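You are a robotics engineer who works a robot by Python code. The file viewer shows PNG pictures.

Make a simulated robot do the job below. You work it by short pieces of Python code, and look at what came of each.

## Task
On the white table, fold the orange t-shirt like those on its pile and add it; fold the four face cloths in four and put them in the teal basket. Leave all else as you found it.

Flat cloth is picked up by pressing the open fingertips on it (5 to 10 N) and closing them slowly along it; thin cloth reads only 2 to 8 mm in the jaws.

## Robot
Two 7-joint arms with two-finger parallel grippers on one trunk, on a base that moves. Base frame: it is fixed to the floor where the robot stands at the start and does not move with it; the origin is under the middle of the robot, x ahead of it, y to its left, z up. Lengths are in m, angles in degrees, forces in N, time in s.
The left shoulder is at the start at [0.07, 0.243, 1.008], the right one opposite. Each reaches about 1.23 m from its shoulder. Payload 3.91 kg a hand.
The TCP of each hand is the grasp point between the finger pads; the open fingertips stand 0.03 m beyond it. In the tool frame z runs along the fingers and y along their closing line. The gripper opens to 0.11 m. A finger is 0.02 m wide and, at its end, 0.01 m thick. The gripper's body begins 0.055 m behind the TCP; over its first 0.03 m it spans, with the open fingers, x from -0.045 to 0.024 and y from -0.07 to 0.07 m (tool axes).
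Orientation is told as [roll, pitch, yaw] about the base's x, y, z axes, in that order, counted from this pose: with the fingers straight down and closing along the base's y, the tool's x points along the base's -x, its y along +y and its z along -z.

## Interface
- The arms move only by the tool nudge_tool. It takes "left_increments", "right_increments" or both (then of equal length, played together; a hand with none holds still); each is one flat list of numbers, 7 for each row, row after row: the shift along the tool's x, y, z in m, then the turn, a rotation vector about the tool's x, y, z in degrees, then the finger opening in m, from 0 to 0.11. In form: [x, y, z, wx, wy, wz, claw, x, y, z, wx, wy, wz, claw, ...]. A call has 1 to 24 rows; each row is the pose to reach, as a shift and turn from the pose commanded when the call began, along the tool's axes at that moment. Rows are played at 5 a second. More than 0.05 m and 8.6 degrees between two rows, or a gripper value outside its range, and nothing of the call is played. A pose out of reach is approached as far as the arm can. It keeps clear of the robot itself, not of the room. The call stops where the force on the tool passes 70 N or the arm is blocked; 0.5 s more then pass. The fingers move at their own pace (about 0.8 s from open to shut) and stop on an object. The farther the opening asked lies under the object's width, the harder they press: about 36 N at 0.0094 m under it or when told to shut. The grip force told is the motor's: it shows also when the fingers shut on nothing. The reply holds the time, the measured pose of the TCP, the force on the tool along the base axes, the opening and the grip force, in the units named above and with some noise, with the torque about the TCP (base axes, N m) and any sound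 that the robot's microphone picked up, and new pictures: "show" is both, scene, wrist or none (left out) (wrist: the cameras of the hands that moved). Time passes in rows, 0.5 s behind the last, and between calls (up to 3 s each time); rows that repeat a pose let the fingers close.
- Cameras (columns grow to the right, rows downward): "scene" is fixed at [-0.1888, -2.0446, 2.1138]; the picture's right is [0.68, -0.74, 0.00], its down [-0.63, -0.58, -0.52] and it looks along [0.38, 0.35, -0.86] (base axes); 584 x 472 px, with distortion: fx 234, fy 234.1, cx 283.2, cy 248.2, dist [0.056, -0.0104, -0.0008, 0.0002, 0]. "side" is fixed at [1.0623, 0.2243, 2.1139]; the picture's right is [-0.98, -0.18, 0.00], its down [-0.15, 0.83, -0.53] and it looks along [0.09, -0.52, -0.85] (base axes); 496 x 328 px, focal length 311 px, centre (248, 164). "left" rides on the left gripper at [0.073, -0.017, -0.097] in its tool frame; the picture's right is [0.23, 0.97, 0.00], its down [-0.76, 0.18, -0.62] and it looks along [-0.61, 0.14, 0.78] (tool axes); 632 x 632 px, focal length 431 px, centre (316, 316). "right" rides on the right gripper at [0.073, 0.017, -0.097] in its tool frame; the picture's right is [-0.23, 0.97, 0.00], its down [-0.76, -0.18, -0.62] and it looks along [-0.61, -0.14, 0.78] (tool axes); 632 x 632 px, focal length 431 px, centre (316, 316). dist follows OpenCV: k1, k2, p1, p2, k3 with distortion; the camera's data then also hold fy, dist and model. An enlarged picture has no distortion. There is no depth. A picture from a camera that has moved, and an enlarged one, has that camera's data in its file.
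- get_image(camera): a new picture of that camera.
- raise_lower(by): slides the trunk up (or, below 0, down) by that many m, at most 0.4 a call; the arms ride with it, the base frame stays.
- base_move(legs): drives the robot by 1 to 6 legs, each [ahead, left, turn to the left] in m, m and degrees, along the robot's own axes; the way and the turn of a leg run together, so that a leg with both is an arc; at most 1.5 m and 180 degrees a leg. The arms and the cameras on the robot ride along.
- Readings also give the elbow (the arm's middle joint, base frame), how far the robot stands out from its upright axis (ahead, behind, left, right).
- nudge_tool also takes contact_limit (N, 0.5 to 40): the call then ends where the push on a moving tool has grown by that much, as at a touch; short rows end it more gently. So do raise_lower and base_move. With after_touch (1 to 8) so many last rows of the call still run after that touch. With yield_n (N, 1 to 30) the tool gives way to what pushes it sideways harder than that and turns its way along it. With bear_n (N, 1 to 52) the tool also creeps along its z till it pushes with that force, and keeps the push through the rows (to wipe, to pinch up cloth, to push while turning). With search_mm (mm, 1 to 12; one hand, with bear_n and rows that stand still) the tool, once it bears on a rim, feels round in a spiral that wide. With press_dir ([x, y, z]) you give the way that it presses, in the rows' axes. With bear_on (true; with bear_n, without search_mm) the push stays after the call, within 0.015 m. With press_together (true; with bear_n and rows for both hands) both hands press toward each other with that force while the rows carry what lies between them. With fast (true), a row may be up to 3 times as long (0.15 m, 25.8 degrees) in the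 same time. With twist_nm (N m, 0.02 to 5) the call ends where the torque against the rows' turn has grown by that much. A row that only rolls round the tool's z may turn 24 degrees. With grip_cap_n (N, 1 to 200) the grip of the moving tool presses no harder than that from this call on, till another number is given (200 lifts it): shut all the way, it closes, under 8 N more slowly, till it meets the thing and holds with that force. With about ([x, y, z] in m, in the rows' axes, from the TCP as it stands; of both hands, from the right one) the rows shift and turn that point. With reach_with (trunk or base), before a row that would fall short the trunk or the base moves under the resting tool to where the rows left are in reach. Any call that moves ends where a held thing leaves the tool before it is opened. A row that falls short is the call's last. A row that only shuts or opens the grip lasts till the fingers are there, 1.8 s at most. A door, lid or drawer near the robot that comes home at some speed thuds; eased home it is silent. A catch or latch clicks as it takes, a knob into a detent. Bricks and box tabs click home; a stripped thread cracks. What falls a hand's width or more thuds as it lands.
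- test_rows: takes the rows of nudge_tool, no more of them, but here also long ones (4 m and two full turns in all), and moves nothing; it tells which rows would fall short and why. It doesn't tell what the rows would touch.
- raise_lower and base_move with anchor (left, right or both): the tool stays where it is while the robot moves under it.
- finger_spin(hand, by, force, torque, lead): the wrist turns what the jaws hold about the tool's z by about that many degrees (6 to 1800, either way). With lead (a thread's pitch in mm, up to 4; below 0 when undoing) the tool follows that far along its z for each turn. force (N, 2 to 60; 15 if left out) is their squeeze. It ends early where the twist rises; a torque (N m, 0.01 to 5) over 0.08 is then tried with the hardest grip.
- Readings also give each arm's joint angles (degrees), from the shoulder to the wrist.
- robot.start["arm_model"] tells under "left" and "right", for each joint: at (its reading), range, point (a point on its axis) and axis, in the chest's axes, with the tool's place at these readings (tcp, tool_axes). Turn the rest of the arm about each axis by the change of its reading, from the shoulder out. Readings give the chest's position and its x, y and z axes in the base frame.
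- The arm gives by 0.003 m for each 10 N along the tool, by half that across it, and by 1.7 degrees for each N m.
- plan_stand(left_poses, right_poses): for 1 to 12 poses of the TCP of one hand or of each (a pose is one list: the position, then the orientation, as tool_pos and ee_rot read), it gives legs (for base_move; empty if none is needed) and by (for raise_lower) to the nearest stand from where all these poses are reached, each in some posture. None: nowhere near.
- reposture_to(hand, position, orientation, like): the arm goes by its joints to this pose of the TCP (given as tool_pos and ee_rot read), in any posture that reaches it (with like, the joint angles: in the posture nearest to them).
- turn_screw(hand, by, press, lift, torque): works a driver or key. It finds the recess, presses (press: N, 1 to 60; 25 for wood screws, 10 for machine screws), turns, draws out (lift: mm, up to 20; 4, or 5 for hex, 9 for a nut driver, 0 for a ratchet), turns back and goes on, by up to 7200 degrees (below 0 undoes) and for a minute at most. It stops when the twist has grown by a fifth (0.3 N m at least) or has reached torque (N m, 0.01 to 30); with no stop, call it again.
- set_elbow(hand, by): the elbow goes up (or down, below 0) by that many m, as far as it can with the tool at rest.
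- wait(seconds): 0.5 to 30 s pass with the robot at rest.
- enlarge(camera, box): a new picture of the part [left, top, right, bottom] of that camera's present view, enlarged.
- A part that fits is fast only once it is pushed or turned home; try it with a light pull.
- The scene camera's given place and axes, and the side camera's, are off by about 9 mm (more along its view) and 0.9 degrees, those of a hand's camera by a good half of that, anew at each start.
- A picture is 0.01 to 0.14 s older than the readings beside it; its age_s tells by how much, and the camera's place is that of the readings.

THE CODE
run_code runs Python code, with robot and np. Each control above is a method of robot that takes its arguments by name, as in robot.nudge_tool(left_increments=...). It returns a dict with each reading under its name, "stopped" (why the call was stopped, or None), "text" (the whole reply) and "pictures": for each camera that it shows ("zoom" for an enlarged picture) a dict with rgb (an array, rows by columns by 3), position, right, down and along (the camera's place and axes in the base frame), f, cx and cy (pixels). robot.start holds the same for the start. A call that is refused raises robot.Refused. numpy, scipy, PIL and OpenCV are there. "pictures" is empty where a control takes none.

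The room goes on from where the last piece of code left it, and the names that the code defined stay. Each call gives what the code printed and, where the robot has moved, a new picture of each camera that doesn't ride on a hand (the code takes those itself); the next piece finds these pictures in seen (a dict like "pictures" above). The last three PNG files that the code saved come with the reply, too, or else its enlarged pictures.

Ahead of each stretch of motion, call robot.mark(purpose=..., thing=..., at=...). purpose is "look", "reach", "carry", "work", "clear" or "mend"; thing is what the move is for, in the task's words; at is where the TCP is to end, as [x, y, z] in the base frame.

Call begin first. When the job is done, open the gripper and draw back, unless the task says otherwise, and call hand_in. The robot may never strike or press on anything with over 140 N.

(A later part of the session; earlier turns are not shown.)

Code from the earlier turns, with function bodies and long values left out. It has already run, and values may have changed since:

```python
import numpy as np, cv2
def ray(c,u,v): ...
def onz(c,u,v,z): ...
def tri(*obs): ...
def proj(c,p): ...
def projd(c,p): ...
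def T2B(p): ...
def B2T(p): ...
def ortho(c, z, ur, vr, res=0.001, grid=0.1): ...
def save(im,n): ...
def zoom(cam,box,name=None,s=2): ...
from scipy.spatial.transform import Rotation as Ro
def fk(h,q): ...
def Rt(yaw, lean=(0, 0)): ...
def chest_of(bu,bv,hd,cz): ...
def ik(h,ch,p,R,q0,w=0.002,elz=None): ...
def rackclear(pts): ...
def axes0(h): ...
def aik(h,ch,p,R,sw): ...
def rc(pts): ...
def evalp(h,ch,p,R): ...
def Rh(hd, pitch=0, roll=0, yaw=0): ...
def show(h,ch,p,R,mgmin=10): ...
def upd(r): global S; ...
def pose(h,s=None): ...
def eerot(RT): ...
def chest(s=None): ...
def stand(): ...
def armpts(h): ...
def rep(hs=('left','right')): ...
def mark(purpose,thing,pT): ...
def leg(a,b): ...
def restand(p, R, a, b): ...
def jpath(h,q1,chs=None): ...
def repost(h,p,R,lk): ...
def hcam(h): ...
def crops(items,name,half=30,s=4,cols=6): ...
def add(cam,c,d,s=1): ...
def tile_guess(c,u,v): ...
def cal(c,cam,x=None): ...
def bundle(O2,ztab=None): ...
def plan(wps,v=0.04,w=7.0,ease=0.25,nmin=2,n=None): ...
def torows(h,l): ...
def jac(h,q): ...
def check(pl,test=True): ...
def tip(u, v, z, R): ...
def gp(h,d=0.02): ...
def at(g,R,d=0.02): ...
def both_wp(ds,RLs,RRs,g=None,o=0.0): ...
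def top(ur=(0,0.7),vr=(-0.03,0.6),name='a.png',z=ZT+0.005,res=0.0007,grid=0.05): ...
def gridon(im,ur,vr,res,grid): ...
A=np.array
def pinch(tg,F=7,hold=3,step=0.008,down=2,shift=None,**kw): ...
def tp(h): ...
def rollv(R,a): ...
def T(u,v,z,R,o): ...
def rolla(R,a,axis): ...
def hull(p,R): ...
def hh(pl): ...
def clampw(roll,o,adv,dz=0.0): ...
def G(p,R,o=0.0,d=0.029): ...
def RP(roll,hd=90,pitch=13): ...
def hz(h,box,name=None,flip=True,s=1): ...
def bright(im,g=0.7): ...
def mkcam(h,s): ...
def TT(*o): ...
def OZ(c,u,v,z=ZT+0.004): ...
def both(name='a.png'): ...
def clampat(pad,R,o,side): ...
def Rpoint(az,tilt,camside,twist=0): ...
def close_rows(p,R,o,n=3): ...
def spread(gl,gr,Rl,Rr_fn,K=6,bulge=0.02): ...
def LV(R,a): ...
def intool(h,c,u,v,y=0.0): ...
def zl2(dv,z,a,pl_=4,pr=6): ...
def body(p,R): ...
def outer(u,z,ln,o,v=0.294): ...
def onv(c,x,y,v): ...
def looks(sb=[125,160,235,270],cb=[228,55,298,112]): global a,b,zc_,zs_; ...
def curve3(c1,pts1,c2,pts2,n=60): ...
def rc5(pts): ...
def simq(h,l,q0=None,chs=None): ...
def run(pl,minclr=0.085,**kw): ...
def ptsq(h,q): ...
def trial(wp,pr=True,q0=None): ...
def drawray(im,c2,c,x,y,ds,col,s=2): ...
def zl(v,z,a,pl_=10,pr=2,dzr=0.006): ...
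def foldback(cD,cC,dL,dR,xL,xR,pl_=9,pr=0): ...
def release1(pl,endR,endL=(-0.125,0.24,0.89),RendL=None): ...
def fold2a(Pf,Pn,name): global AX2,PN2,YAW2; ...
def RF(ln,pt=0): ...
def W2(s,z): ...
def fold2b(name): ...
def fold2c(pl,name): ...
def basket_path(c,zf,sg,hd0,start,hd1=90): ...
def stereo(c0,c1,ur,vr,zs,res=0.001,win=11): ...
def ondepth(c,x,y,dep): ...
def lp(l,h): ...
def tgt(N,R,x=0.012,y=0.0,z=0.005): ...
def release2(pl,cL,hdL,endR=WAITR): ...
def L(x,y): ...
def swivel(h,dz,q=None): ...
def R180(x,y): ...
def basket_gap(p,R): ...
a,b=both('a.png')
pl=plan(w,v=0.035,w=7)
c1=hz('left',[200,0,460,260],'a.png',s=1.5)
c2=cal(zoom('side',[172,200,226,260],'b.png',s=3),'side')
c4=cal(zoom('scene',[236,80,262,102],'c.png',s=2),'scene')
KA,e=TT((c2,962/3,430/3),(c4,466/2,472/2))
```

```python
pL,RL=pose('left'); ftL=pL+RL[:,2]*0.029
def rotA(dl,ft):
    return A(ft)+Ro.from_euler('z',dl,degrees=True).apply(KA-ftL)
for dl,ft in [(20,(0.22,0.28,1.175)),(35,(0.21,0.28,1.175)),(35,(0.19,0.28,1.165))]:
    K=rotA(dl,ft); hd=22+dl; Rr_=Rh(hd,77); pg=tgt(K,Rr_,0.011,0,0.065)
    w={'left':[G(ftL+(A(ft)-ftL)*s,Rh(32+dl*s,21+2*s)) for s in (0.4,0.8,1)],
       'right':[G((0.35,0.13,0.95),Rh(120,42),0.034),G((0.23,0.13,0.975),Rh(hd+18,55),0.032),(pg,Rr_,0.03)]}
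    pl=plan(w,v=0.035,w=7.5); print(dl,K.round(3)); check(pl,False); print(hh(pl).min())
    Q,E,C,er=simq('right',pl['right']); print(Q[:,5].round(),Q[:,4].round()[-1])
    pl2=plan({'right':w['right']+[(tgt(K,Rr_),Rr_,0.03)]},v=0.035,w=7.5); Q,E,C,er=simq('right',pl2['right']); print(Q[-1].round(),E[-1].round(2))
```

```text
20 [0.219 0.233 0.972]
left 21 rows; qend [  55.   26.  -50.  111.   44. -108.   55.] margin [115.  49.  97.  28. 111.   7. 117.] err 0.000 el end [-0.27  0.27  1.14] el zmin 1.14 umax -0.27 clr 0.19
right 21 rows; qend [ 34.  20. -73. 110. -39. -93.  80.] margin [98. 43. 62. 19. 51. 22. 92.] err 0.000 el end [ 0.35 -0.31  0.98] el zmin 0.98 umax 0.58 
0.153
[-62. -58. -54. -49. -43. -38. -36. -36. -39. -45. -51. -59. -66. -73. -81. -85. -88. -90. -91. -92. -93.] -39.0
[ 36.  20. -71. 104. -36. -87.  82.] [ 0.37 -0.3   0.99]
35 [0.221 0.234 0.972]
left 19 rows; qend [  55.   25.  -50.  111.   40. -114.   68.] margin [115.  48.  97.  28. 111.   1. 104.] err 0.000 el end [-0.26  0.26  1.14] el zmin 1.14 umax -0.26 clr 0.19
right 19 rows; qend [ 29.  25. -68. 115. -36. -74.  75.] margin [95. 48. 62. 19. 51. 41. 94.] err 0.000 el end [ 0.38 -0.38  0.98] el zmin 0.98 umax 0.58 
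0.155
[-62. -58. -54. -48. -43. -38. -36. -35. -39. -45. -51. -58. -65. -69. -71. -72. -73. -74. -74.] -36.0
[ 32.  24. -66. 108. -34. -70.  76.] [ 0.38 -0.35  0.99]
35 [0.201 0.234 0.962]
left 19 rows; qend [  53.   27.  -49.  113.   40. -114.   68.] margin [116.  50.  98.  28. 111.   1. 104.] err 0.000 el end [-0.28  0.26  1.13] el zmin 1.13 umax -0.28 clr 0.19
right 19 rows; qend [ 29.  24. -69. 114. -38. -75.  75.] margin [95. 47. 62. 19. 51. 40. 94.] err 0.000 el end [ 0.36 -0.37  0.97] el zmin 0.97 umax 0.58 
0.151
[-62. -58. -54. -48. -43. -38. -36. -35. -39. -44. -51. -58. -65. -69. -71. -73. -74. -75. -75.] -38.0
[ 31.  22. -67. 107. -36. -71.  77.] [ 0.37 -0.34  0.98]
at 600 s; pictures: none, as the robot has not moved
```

```python
dl,ft=23,(0.22,0.28,1.175)
K=rotA(dl,ft); hd=22+dl; Rr_=Rh(hd,79); pg=tgt(K,Rr_,0.011,0,0.068)
w={'left':[G(ftL+(A(ft)-ftL)*s,Rh(32+dl*s,21+1.5*s)) for s in (0.6,1,1)],
   'right':[G((0.35,0.125,0.95),Rh(120,42),0.034),G((0.225,0.125,0.975),Rh(hd+18,55),0.032),(pg,Rr_,0.03)]}
pl=plan(w,v=0.035,w=7.5); check(pl,False); assert hh(pl).min()>0.08
mark('reach','pink face cloth',tgt(K,Rr_)); run(pl); rep()
```

```text
left 21 rows; qend [  55.   26.  -50.  111.   43. -109.   58.] margin [115.  49.  97.  29. 111.   6. 114.] err 0.000 el end [-0.27  0.27  1.14] el zmin 1.14 umax -0.27 clr 0.19
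right 21 rows; qend [ 32.  21. -72. 111. -41. -89.  80.] margin [97. 44. 62. 19. 51. 26. 92.] err 0.000 el end [ 0.36 -0.33  0.98] el zmin 0.98 umax 0.58 
left p [0.2123 0.2715 1.2021] z [ 0.22  0.32 -0.92] y [-0.82  0.57  0.  ] open 0.0074 grip 27.6 F [-0.2  1.1 -0.5] q [  62.   30.  -58.  112.   50. -105.   64.] el [-0.29  0.3   1.2 ] clr 0.17
right p [0.1744 0.1874 0.9958] z [ 0.69  0.7  -0.2 ] y [-0.71  0.7  -0.  ] open 0.0319 grip 0.1 F [-0.7 -0.  -1.4] q [ 32.  21. -72. 112. -41. -89.  79.] el [ 0.35 -0.33  0.98] 
t 605.8 stopped None stand [-0.177 -0.397 55.6  ] chest z 1.4086 []
at 606 s; pictures: scene, side
```

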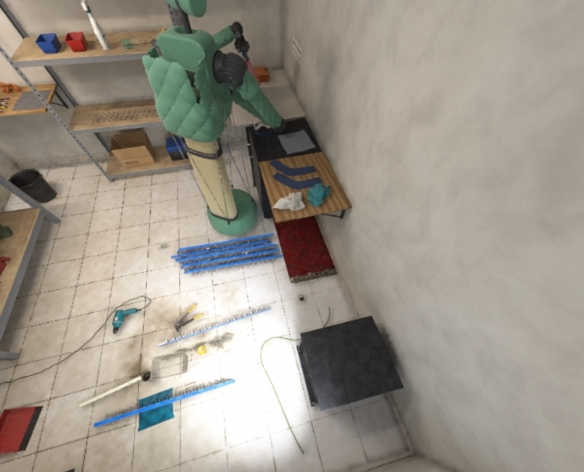

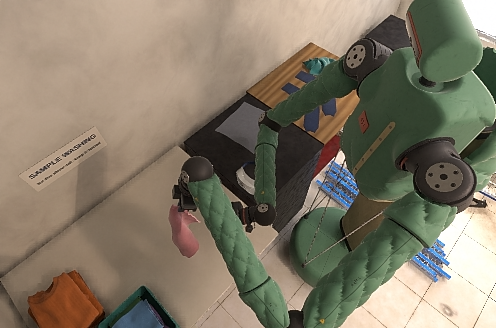

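```python
a,b=both('a.png'); c1=hz('right',[200,120,420,340],'b.png',s=1.4); c2=cal(zoom('side',[165,200,219,260],'c.png',s=3),'side')
```

```text
at 606 s; pictures: a.png, b.png, c.png
```

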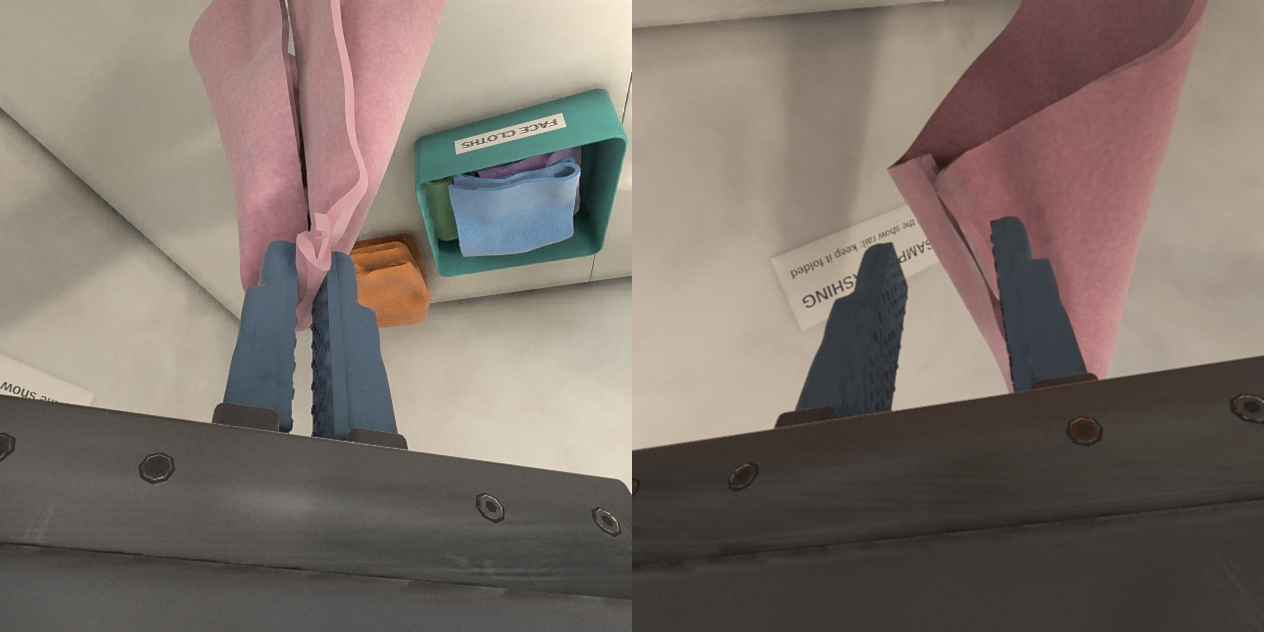

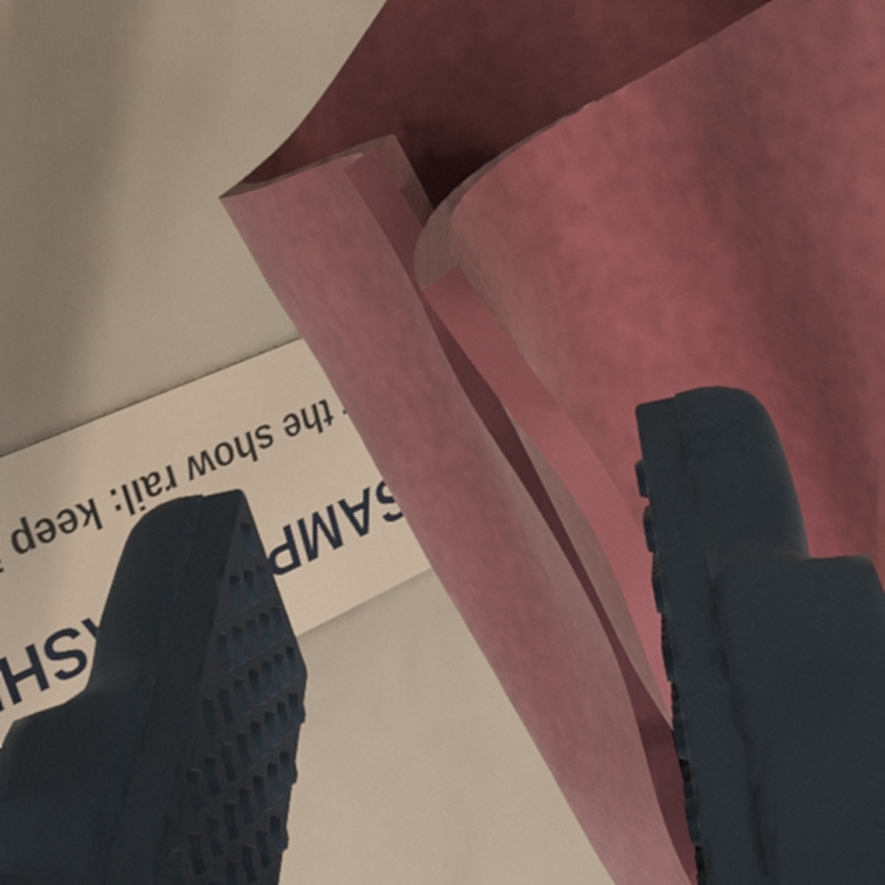

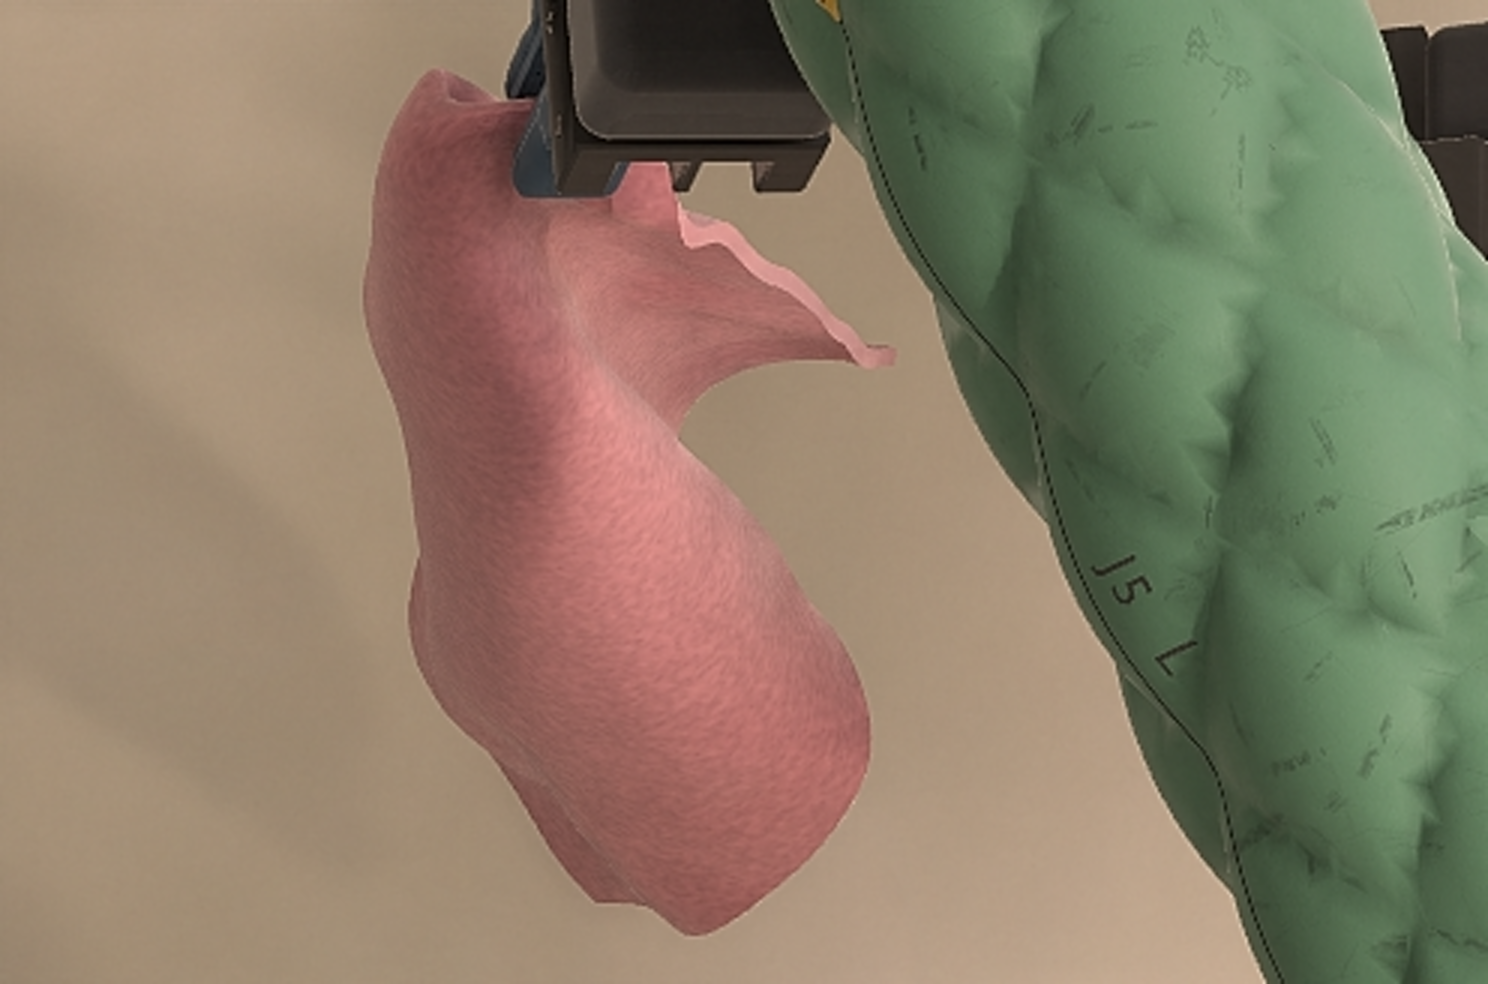

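```python
p,R=pose('right')
K2,e=TT((c1,441/1.4,279/1.4),(c2,895/3,355/3)); print(K2,e,R.T@(K2-p))
E2=[(x/3,y/3) for x,y in [(893,355),(866,355),(830,322),(795,287),(762,270),(725,232),(690,225)]]
for q_,e in curve3(c1,[(500/1.4,365/1.4),(555/1.4,445/1.4),(610/1.4,540/1.4)],c2,E2): print(q_,R.T@(q_-p),e)
for q_,e in curve3(c1,[(433/1.4,245/1.4),(460/1.4,195/1.4)],c2,[(x/3,y/3) for x,y in [(893,365),(840,360),(780,362),(730,378),(690,405)]]): print('low',q_,R.T@(q_-p),e)
```

```text
[0.2166 0.2298 0.9744] [0.0, 0.0] [ 0.0092 -0.0002  0.0628]
[0.2134 0.232  0.9835] [0.0004 0.0036 0.0604] 0.0
[0.211  0.2348 0.9926] [-0.0086  0.0072  0.0589] 0.0
[0.2112 0.2399 1.0048] [-0.0213  0.0107  0.0602] 0.0
low [0.2168 0.2307 0.971 ] [0.0123 0.0002 0.0643] 0.0007
low [0.2374 0.2521 0.971 ] [0.0065 0.0006 0.0934] 0.0
at 606 s; pictures: none, as the robot has not moved
```

```python
Rg=R@Ro.from_euler('z',-8,degrees=True).as_matrix()
print((Rg.T@(A([0.2112,0.2399,1.0048])-K2)).round(4))
pg=tgt(K2,Rg,0.011,-0.001,0.005)
pl=plan({'right':[(pg,Rg,0.028)]},v=0.014); pl['right']+=[(pg,Rg,0.028)]+close_rows(pg,Rg,0.028,3); check(pl,False); assert hh(pl).min()>0.06
mark('reach','pink face cloth',pg); run(pl); rep(['right'])
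a,b=both('a.png'); c1=hz('right',[240,200,380,340],'b.png',s=1.3); c2=cal(zoom('side',[165,200,219,260],'c.png',s=3),'side')
```

```text
[-0.0317  0.0066 -0.0027]
right 12 rows; qend [ 36.  21. -72. 105. -37. -84.  74.] margin [ 98.  44.  75.  33. 124.  28.  93.] err 0.000 el end [ 0.37 -0.31  1.  ] el zmin 0.98 umax 0.37 
right p [0.2138 0.2288 0.9858] z [ 0.69  0.7  -0.2 ] y [-0.72  0.68 -0.14] open 0.0031 grip 14.3 F [-0.7  0.2 -1.1] q [ 36.  21. -72. 106. -38. -85.  74.] el [ 0.37 -0.31  1.  ] 
t 619.3 stopped None stand [-0.177 -0.397 55.6  ] chest z 1.4086 []
at 620 s; pictures: scene, side, a.png, b.png, c.png
```

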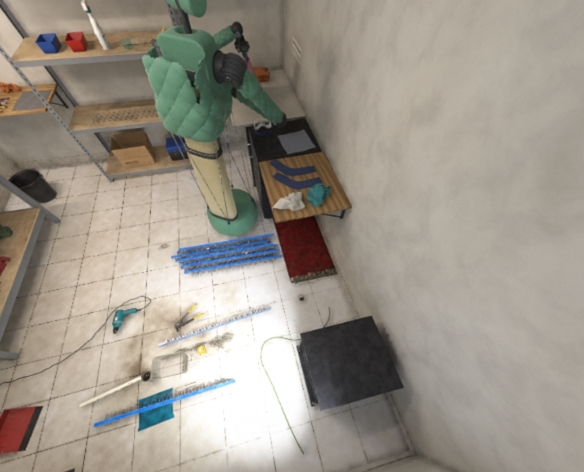

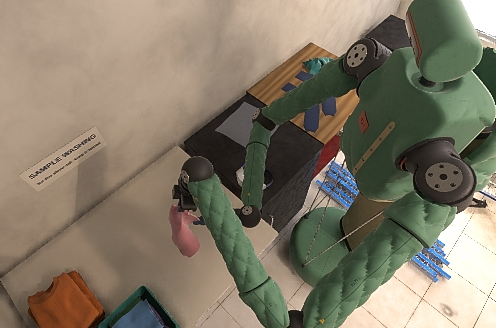

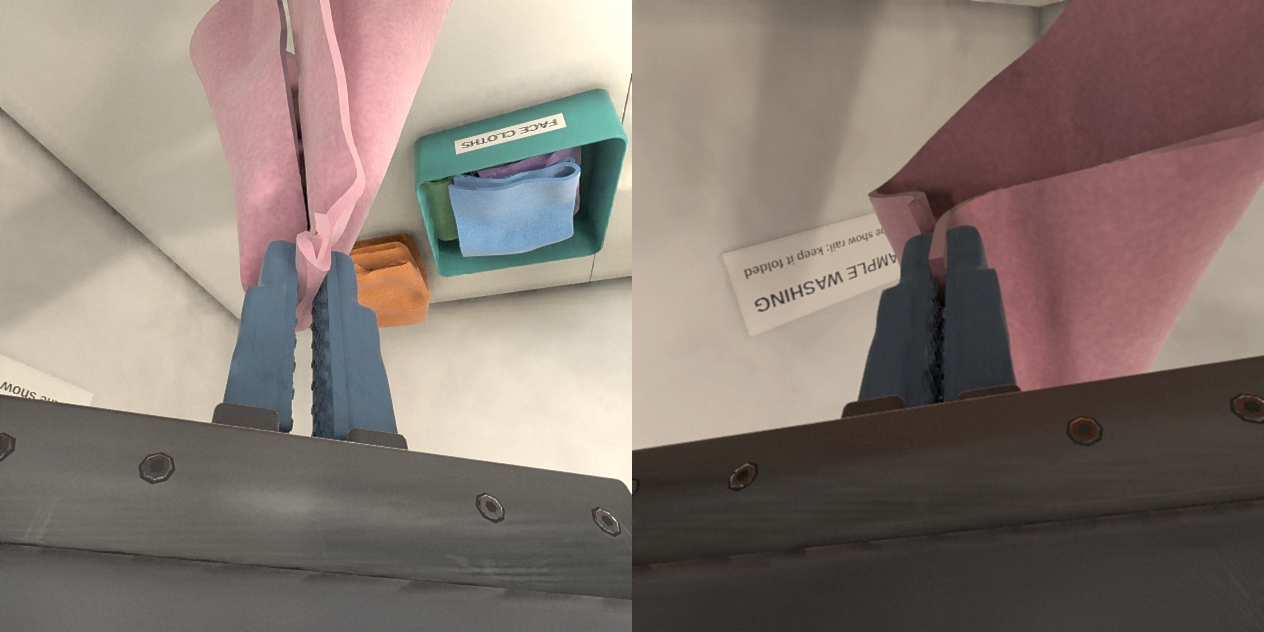

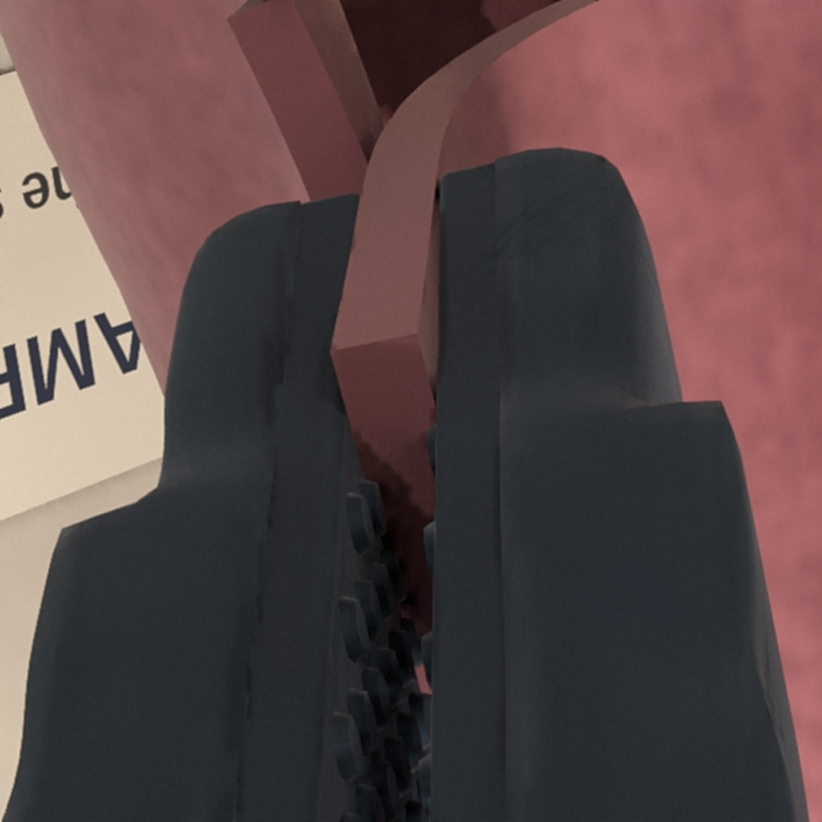

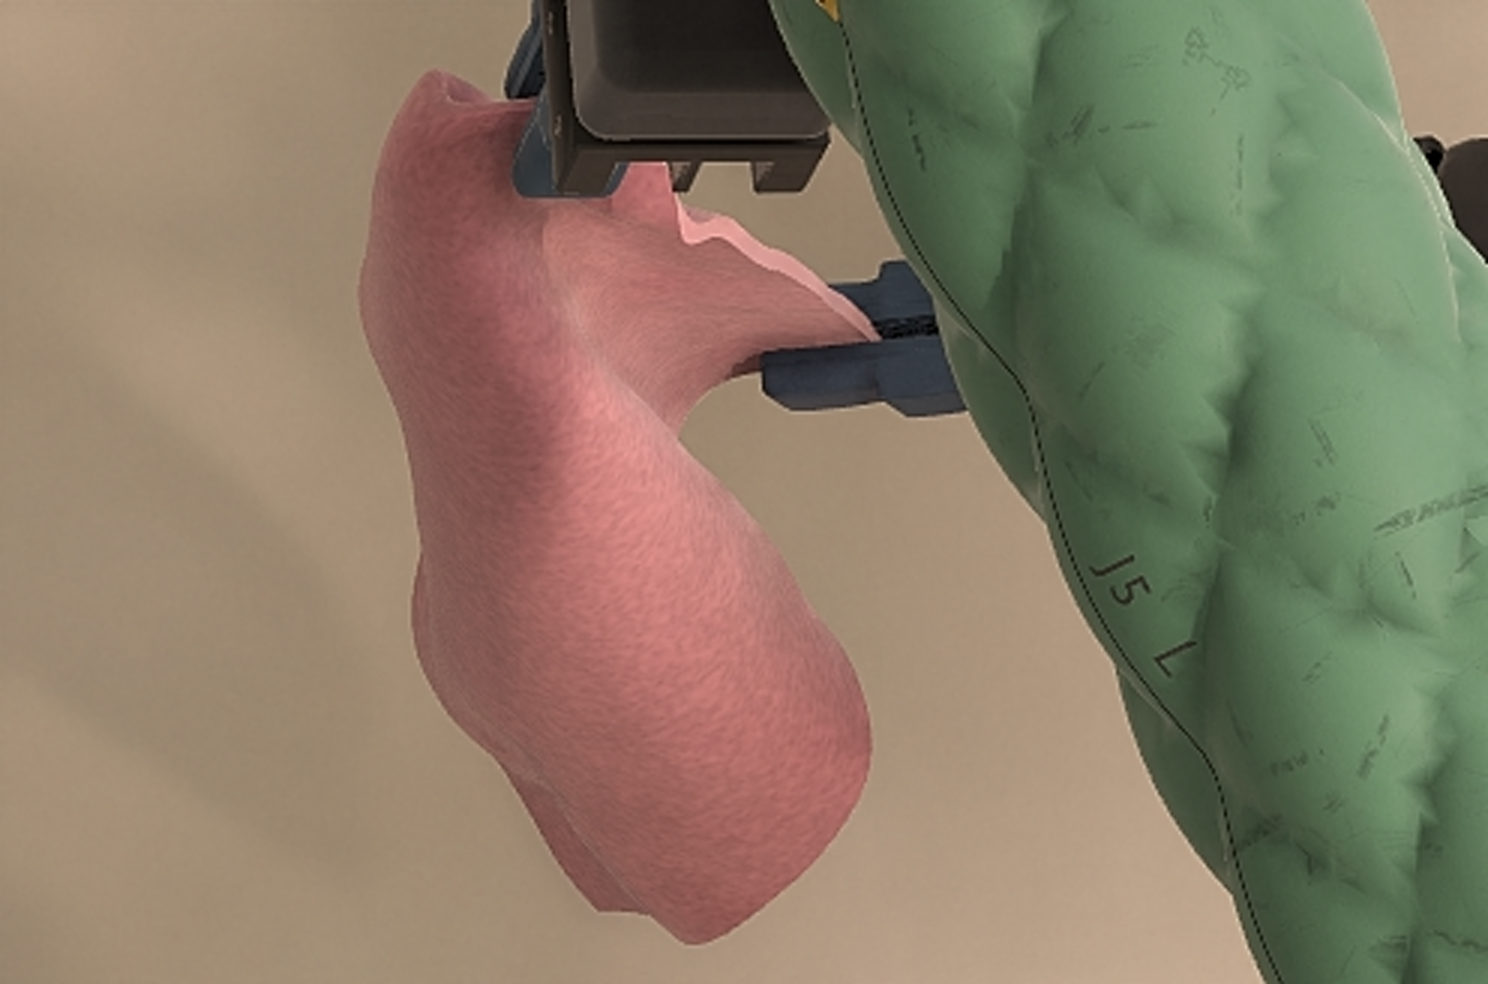

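```python
w={'left':[G((0.21,0.315,1.15),Rh(50,27)),G((0.185,0.335,1.10),Rh(40,33)),G((0.19,0.33,1.045),Rh(28,42)),G((0.16,0.315,1.0),Rh(18,50)),G((0.10,0.29,0.965),Rh(8,58))],
   'right':[G((0.27,0.225,1.0),Rh(70,58)),G((0.305,0.235,1.055),Rh(108,38)),G((0.325,0.255,1.115),Rh(145,24)),G((0.332,0.272,1.155),Rh(165,17)),G((0.335,0.28,1.175),Rh(178,14))]}
pl=plan(w,v=0.03,w=7.5); check(pl); print(hh(pl))
D=np.array([np.linalg.norm(a_[0]+a_[1][:,2]*0.025-b_[0]-b_[1][:,2]*0.025) for a_,b_ in zip(pl['left'],pl['right'])]); print(D.round(3))
print(simq('right',pl['right'])[0][:,5].round(), [round(b_[0][2]-a_[0][2],3) for a_,b_ in zip(pl['left'],pl['right'])])
```

```text
left 26 rows; qend [ 39.  57. -66. 115.  44. -25.  16.] margin [105.  53.  81.  29. 115.  11. 110.] err 0.000 el end [-0.58  0.22  1.17] el zmin 1.14 umax -0.29 clr 0.17
right 26 rows; qend [ 83.  29. -81.  84.  96. -89. -67.] margin [87. 45. 66. 28. 68. 26. 98.] err 0.000 el end [ 0.53 -0.2   1.35] el zmin 1.00 umax 0.56 
every row is in reach
[0.136 0.13  0.125 0.119 0.111 0.102 0.095 0.091 0.088 0.08  0.073 0.074 0.08  0.084 0.084 0.09  0.096 0.096 0.113 0.145 0.178 0.209 0.237 0.26  0.277 0.288]
[0.2   0.199 0.197 0.195 0.193 0.191 0.186 0.18  0.176 0.172 0.17  0.167 0.163 0.161 0.16  0.162 0.166 0.173 0.19  0.216 0.241 0.262 0.282 0.298 0.311 0.32 ]
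[-83. -81. -79. -76. -73. -69. -65. -62. -58. -56. -54. -54. -55. -57. -60. -64. -68. -73. -77. -81. -84. -86. -87. -88. -89. -89.] [np.float64(-0.213), np.float64(-0.209), np.float64(-0.203), np.float64(-0.195), np.float64(-0.185), np.float64(-0.172), np.float64(-0.157), np.float64(-0.14), np.float64(-0.121), np.float64(-0.101), np.float64(-0.08), np.float64(-0.059), np.float64(-0.038), np.float64(-0.016), np.float64(0.005), np.float64(0.028), np.float64(0.051), np.float64(0.077), np.float64(0.108), np.float64(0.14), np.float64(0.166), np.float64(0.185), np.float64(0.199), np.float64(0.21), np.float64(0.218), np.float64(0.223)]
at 620 s; pictures: scene, side
```

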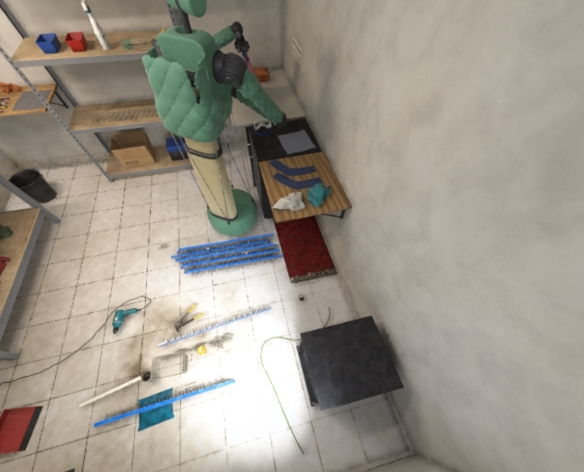

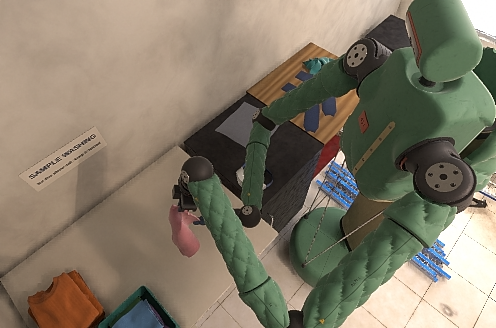

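```python
pl=plan(w,v=0.032,w=8.1); n=len(pl['left']); print(n)
dz_=np.array([b_[0][2]-a_[0][2] for a_,b_ in zip(pl['left'],pl['right'])]); i0=int(np.argmax(dz_>0.02)); print(i0)
o=[0]*i0+[0.022,0.036]+[0.04]*20
pl['left']=[(p,R,o[i]) for i,(p,R,_) in enumerate(pl['left'])]
assert hh(pl).min()>0.06
mark('work','pink face cloth',pl['right'][-1][0]); run(pl); rep()
```

```text
24
14
left p [0.0759 0.2861 0.9801] z [ 0.84  0.11 -0.53] y [-0.14  0.99 -0.01] open 0.0397 grip 0.0 F [ 0.4  1.9 -0.6] q [ 38.  58. -64. 116.  43. -26.  16.] el [-0.58  0.22  1.16] clr 0.22
right p [0.3425 0.2793 1.2042] z [-0.24  0.01 -0.97] y [-0.04 -1.   -0.  ] open 0.0031 grip 13.8 F [-0.9  0.8 -0.3] q [ 82.  29. -79.  86.  95. -90. -66.] el [ 0.53 -0.21  1.35] 
t 625.8 stopped None stand [-0.177 -0.397 55.6  ] chest z 1.4082 []
at 626 s; pictures: scene, side
```

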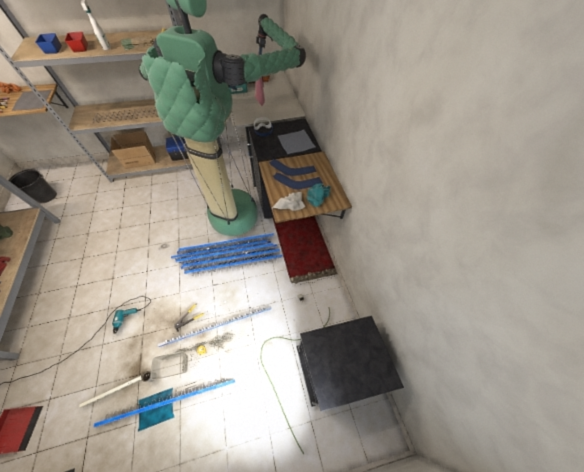

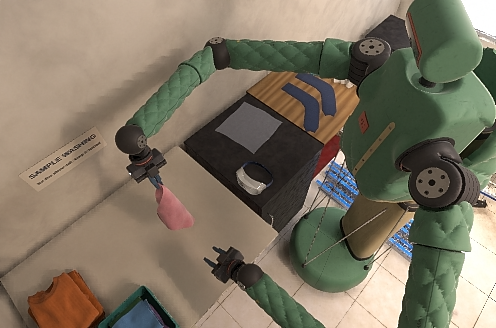

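```python
a,b=both('a.png'); c2=cal(zoom('side',[140,170,206,242],'b.png',s=3),'side'); c4=cal(zoom('scene',[232,55,290,112],'c.png',s=2),'scene')
```

```text
at 628 s; pictures: a.png, b.png, c.png
```

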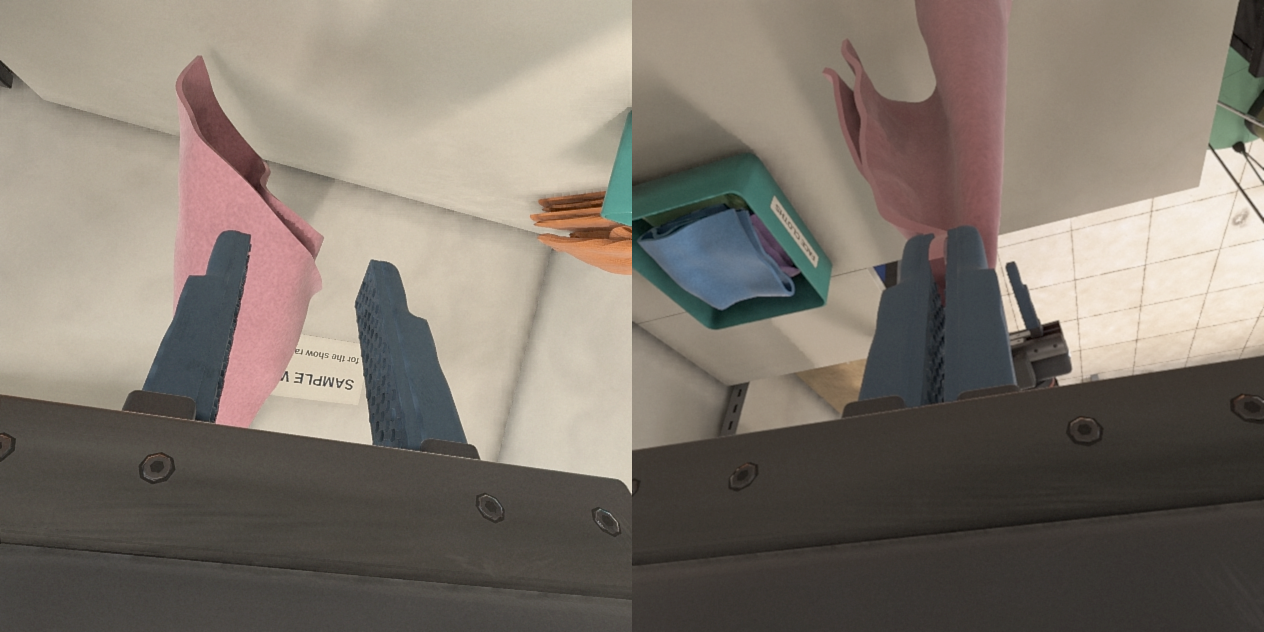

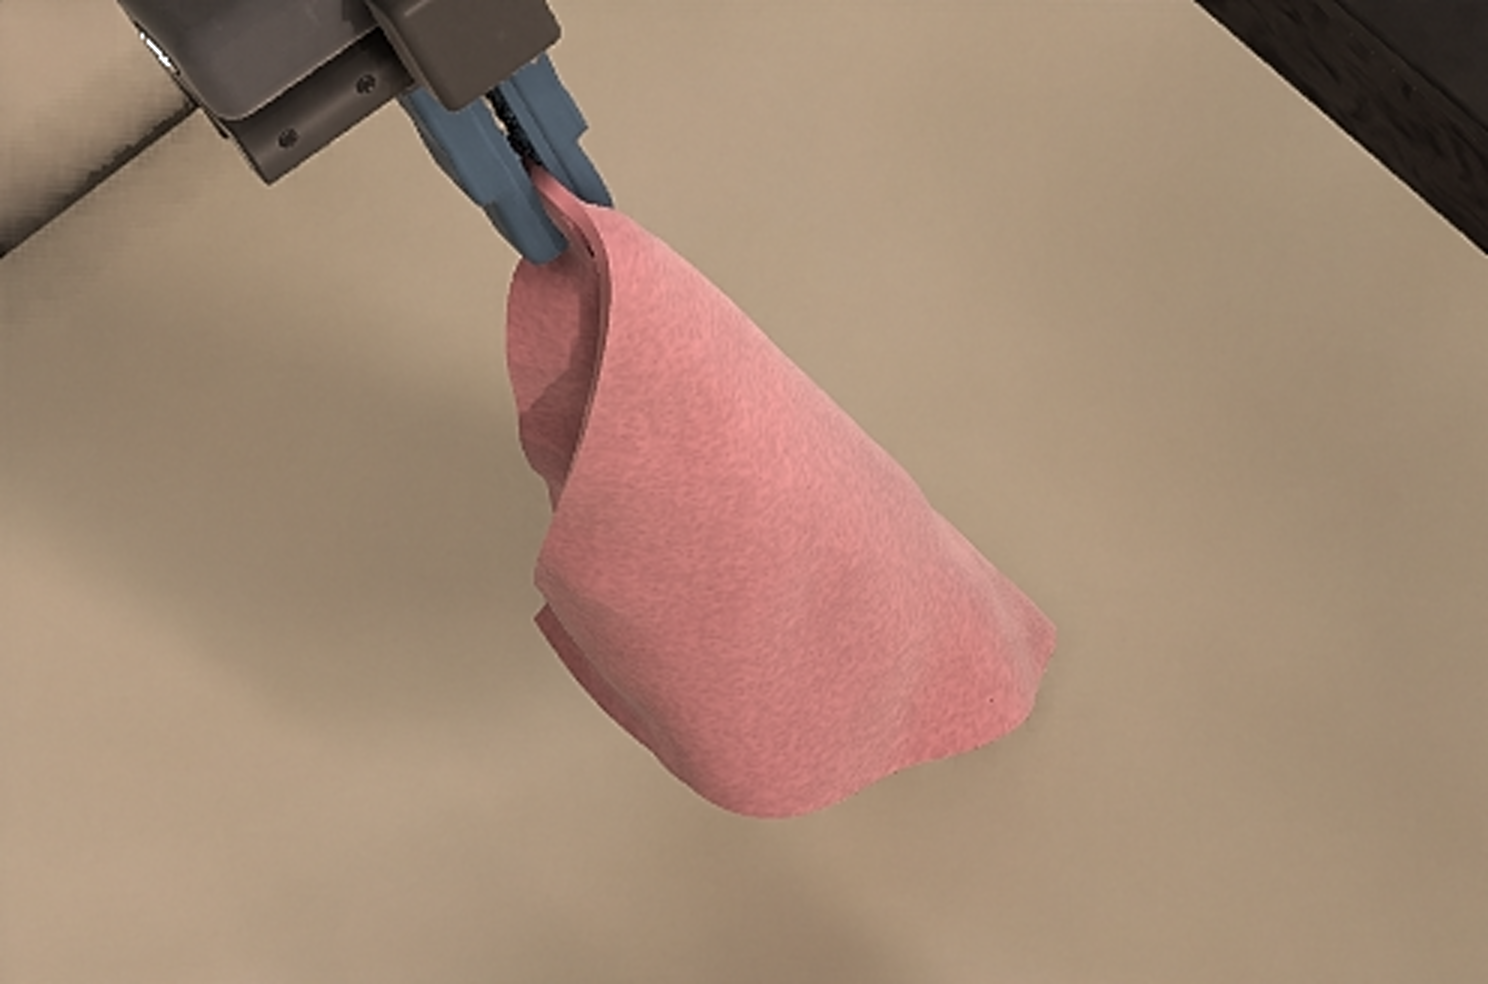

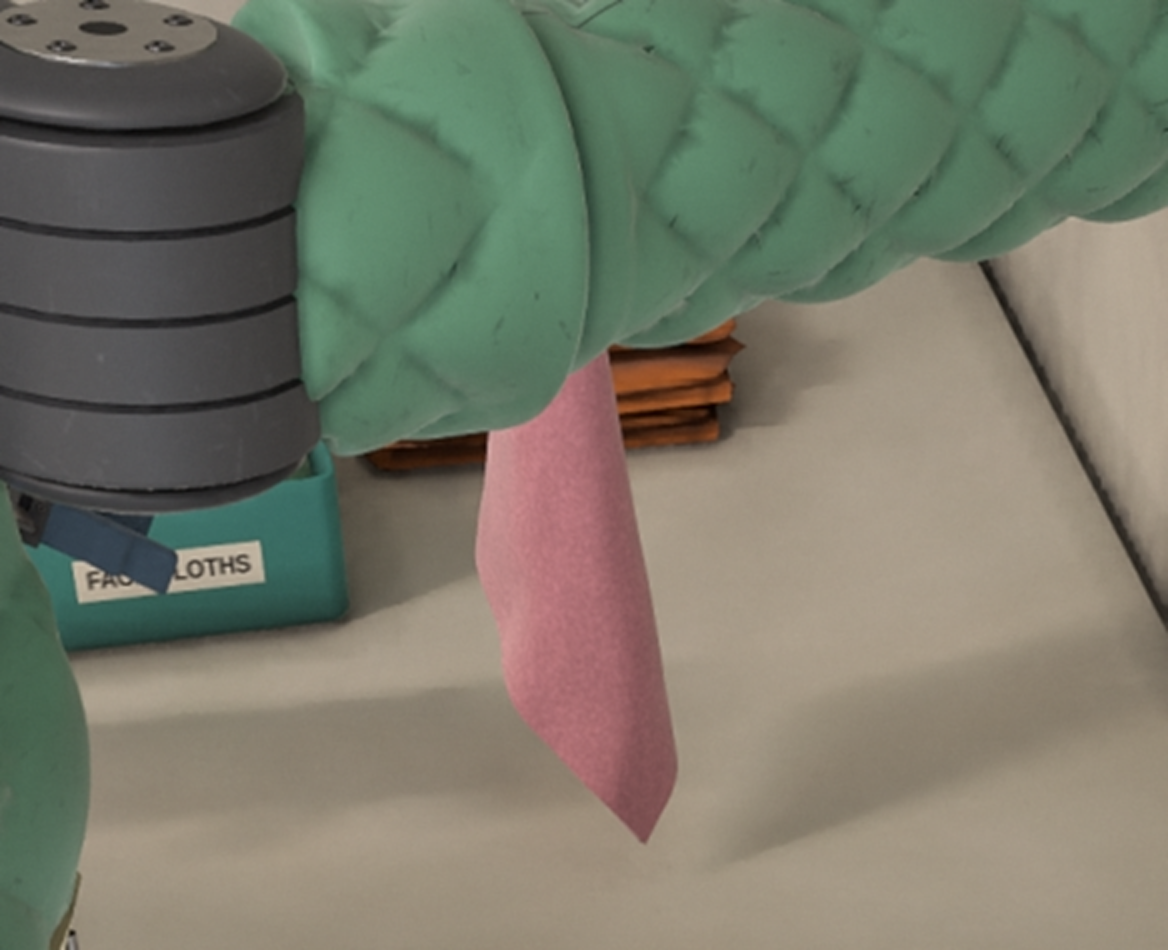

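```python
c1=hz('left',[250,190,370,330],'a.png',s=1.4); c3=hz('right',[160,20,380,260],'b.png',s=1.6); c2=cal(zoom('side',[145,180,196,235],'c.png',s=3),'side')
print(c1['rgb'].shape,c3['rgb'].shape)
```

```text
(632, 632, 3) (632, 632, 3)
at 632 s; pictures: a.png, b.png, c.png
```

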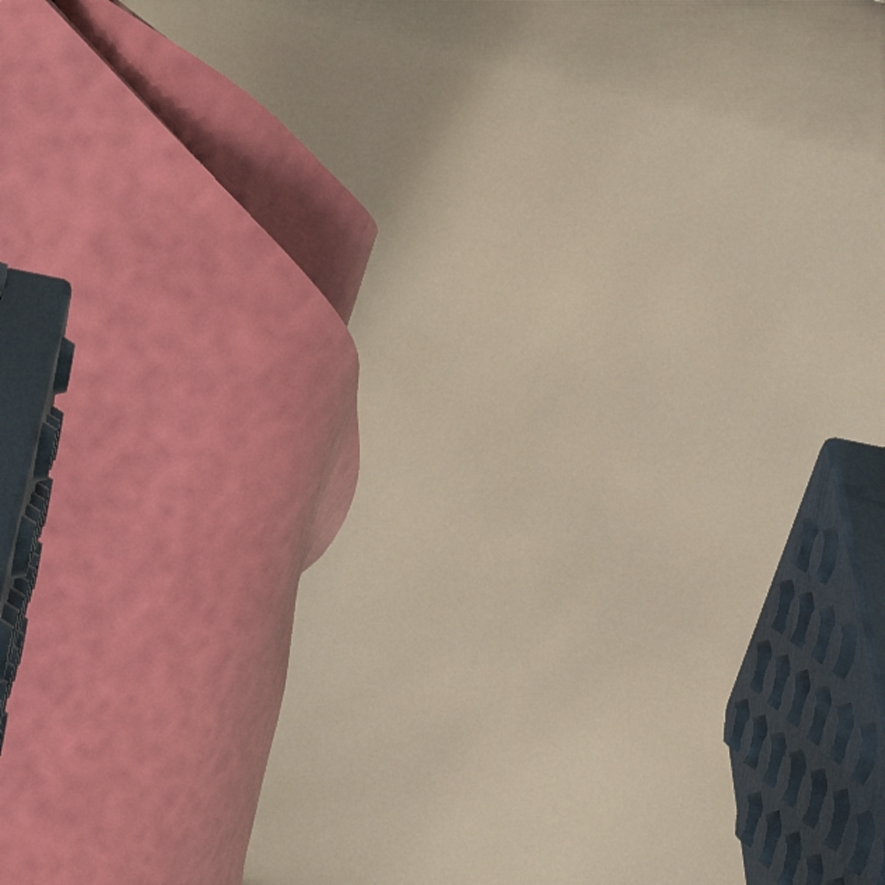

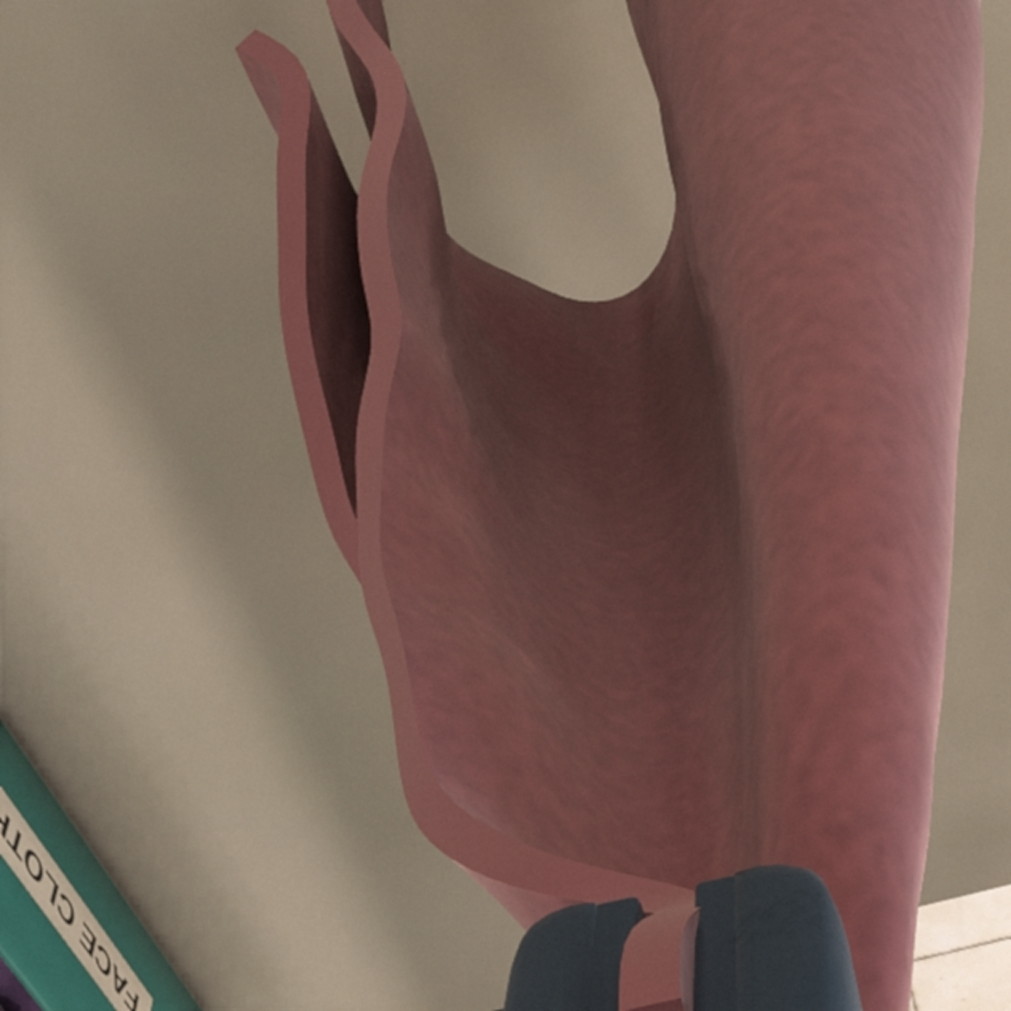

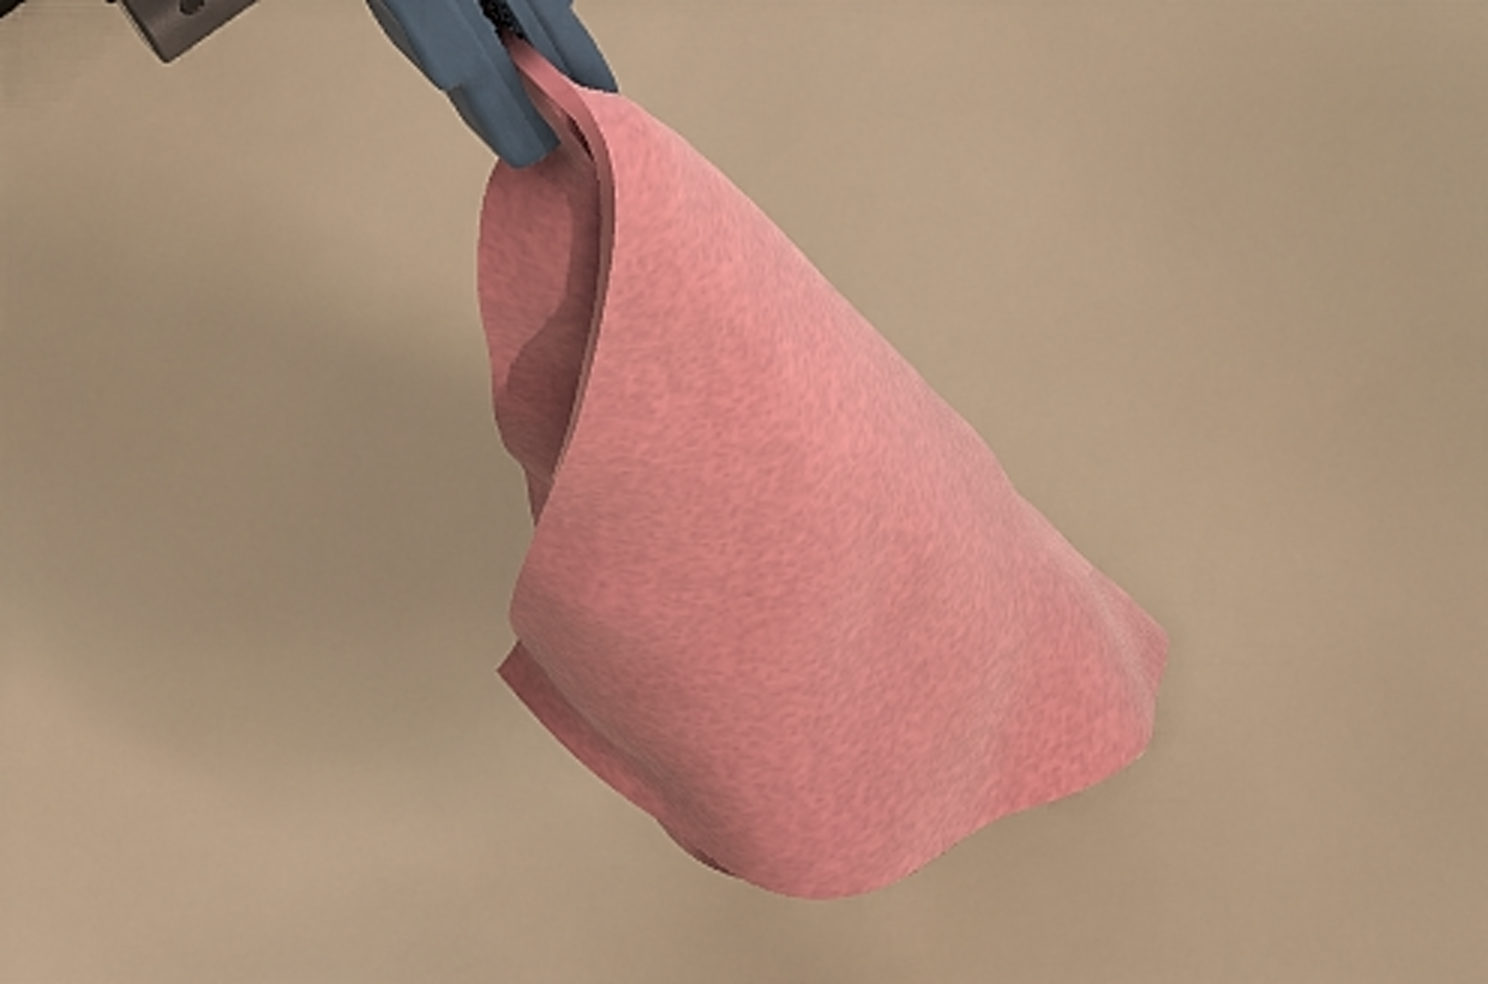

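```python
w={'right':[G((0.335,0.29,1.185),Rh(203,-12)),G((0.335,0.295,1.19),Rh(228,-40))]}
pl=plan(w,v=0.03,w=7); check(pl); print(hh(pl).min()); print(simq('right',pl['right'])[0][:,5].round())
```

```text
right 14 rows; qend [ 91.  30. -97. 105.  49. -80. -92.] margin [79. 49. 50. 39. 70. 23. 80.] err 0.000 el end [ 0.53 -0.21  1.41] el zmin 1.35 umax 0.53 
every row is in reach
0.226
[-90. -91. -91. -92. -92. -92. -92. -90. -88. -86. -84. -82. -81. -80.]
at 635 s; pictures: scene, side
```

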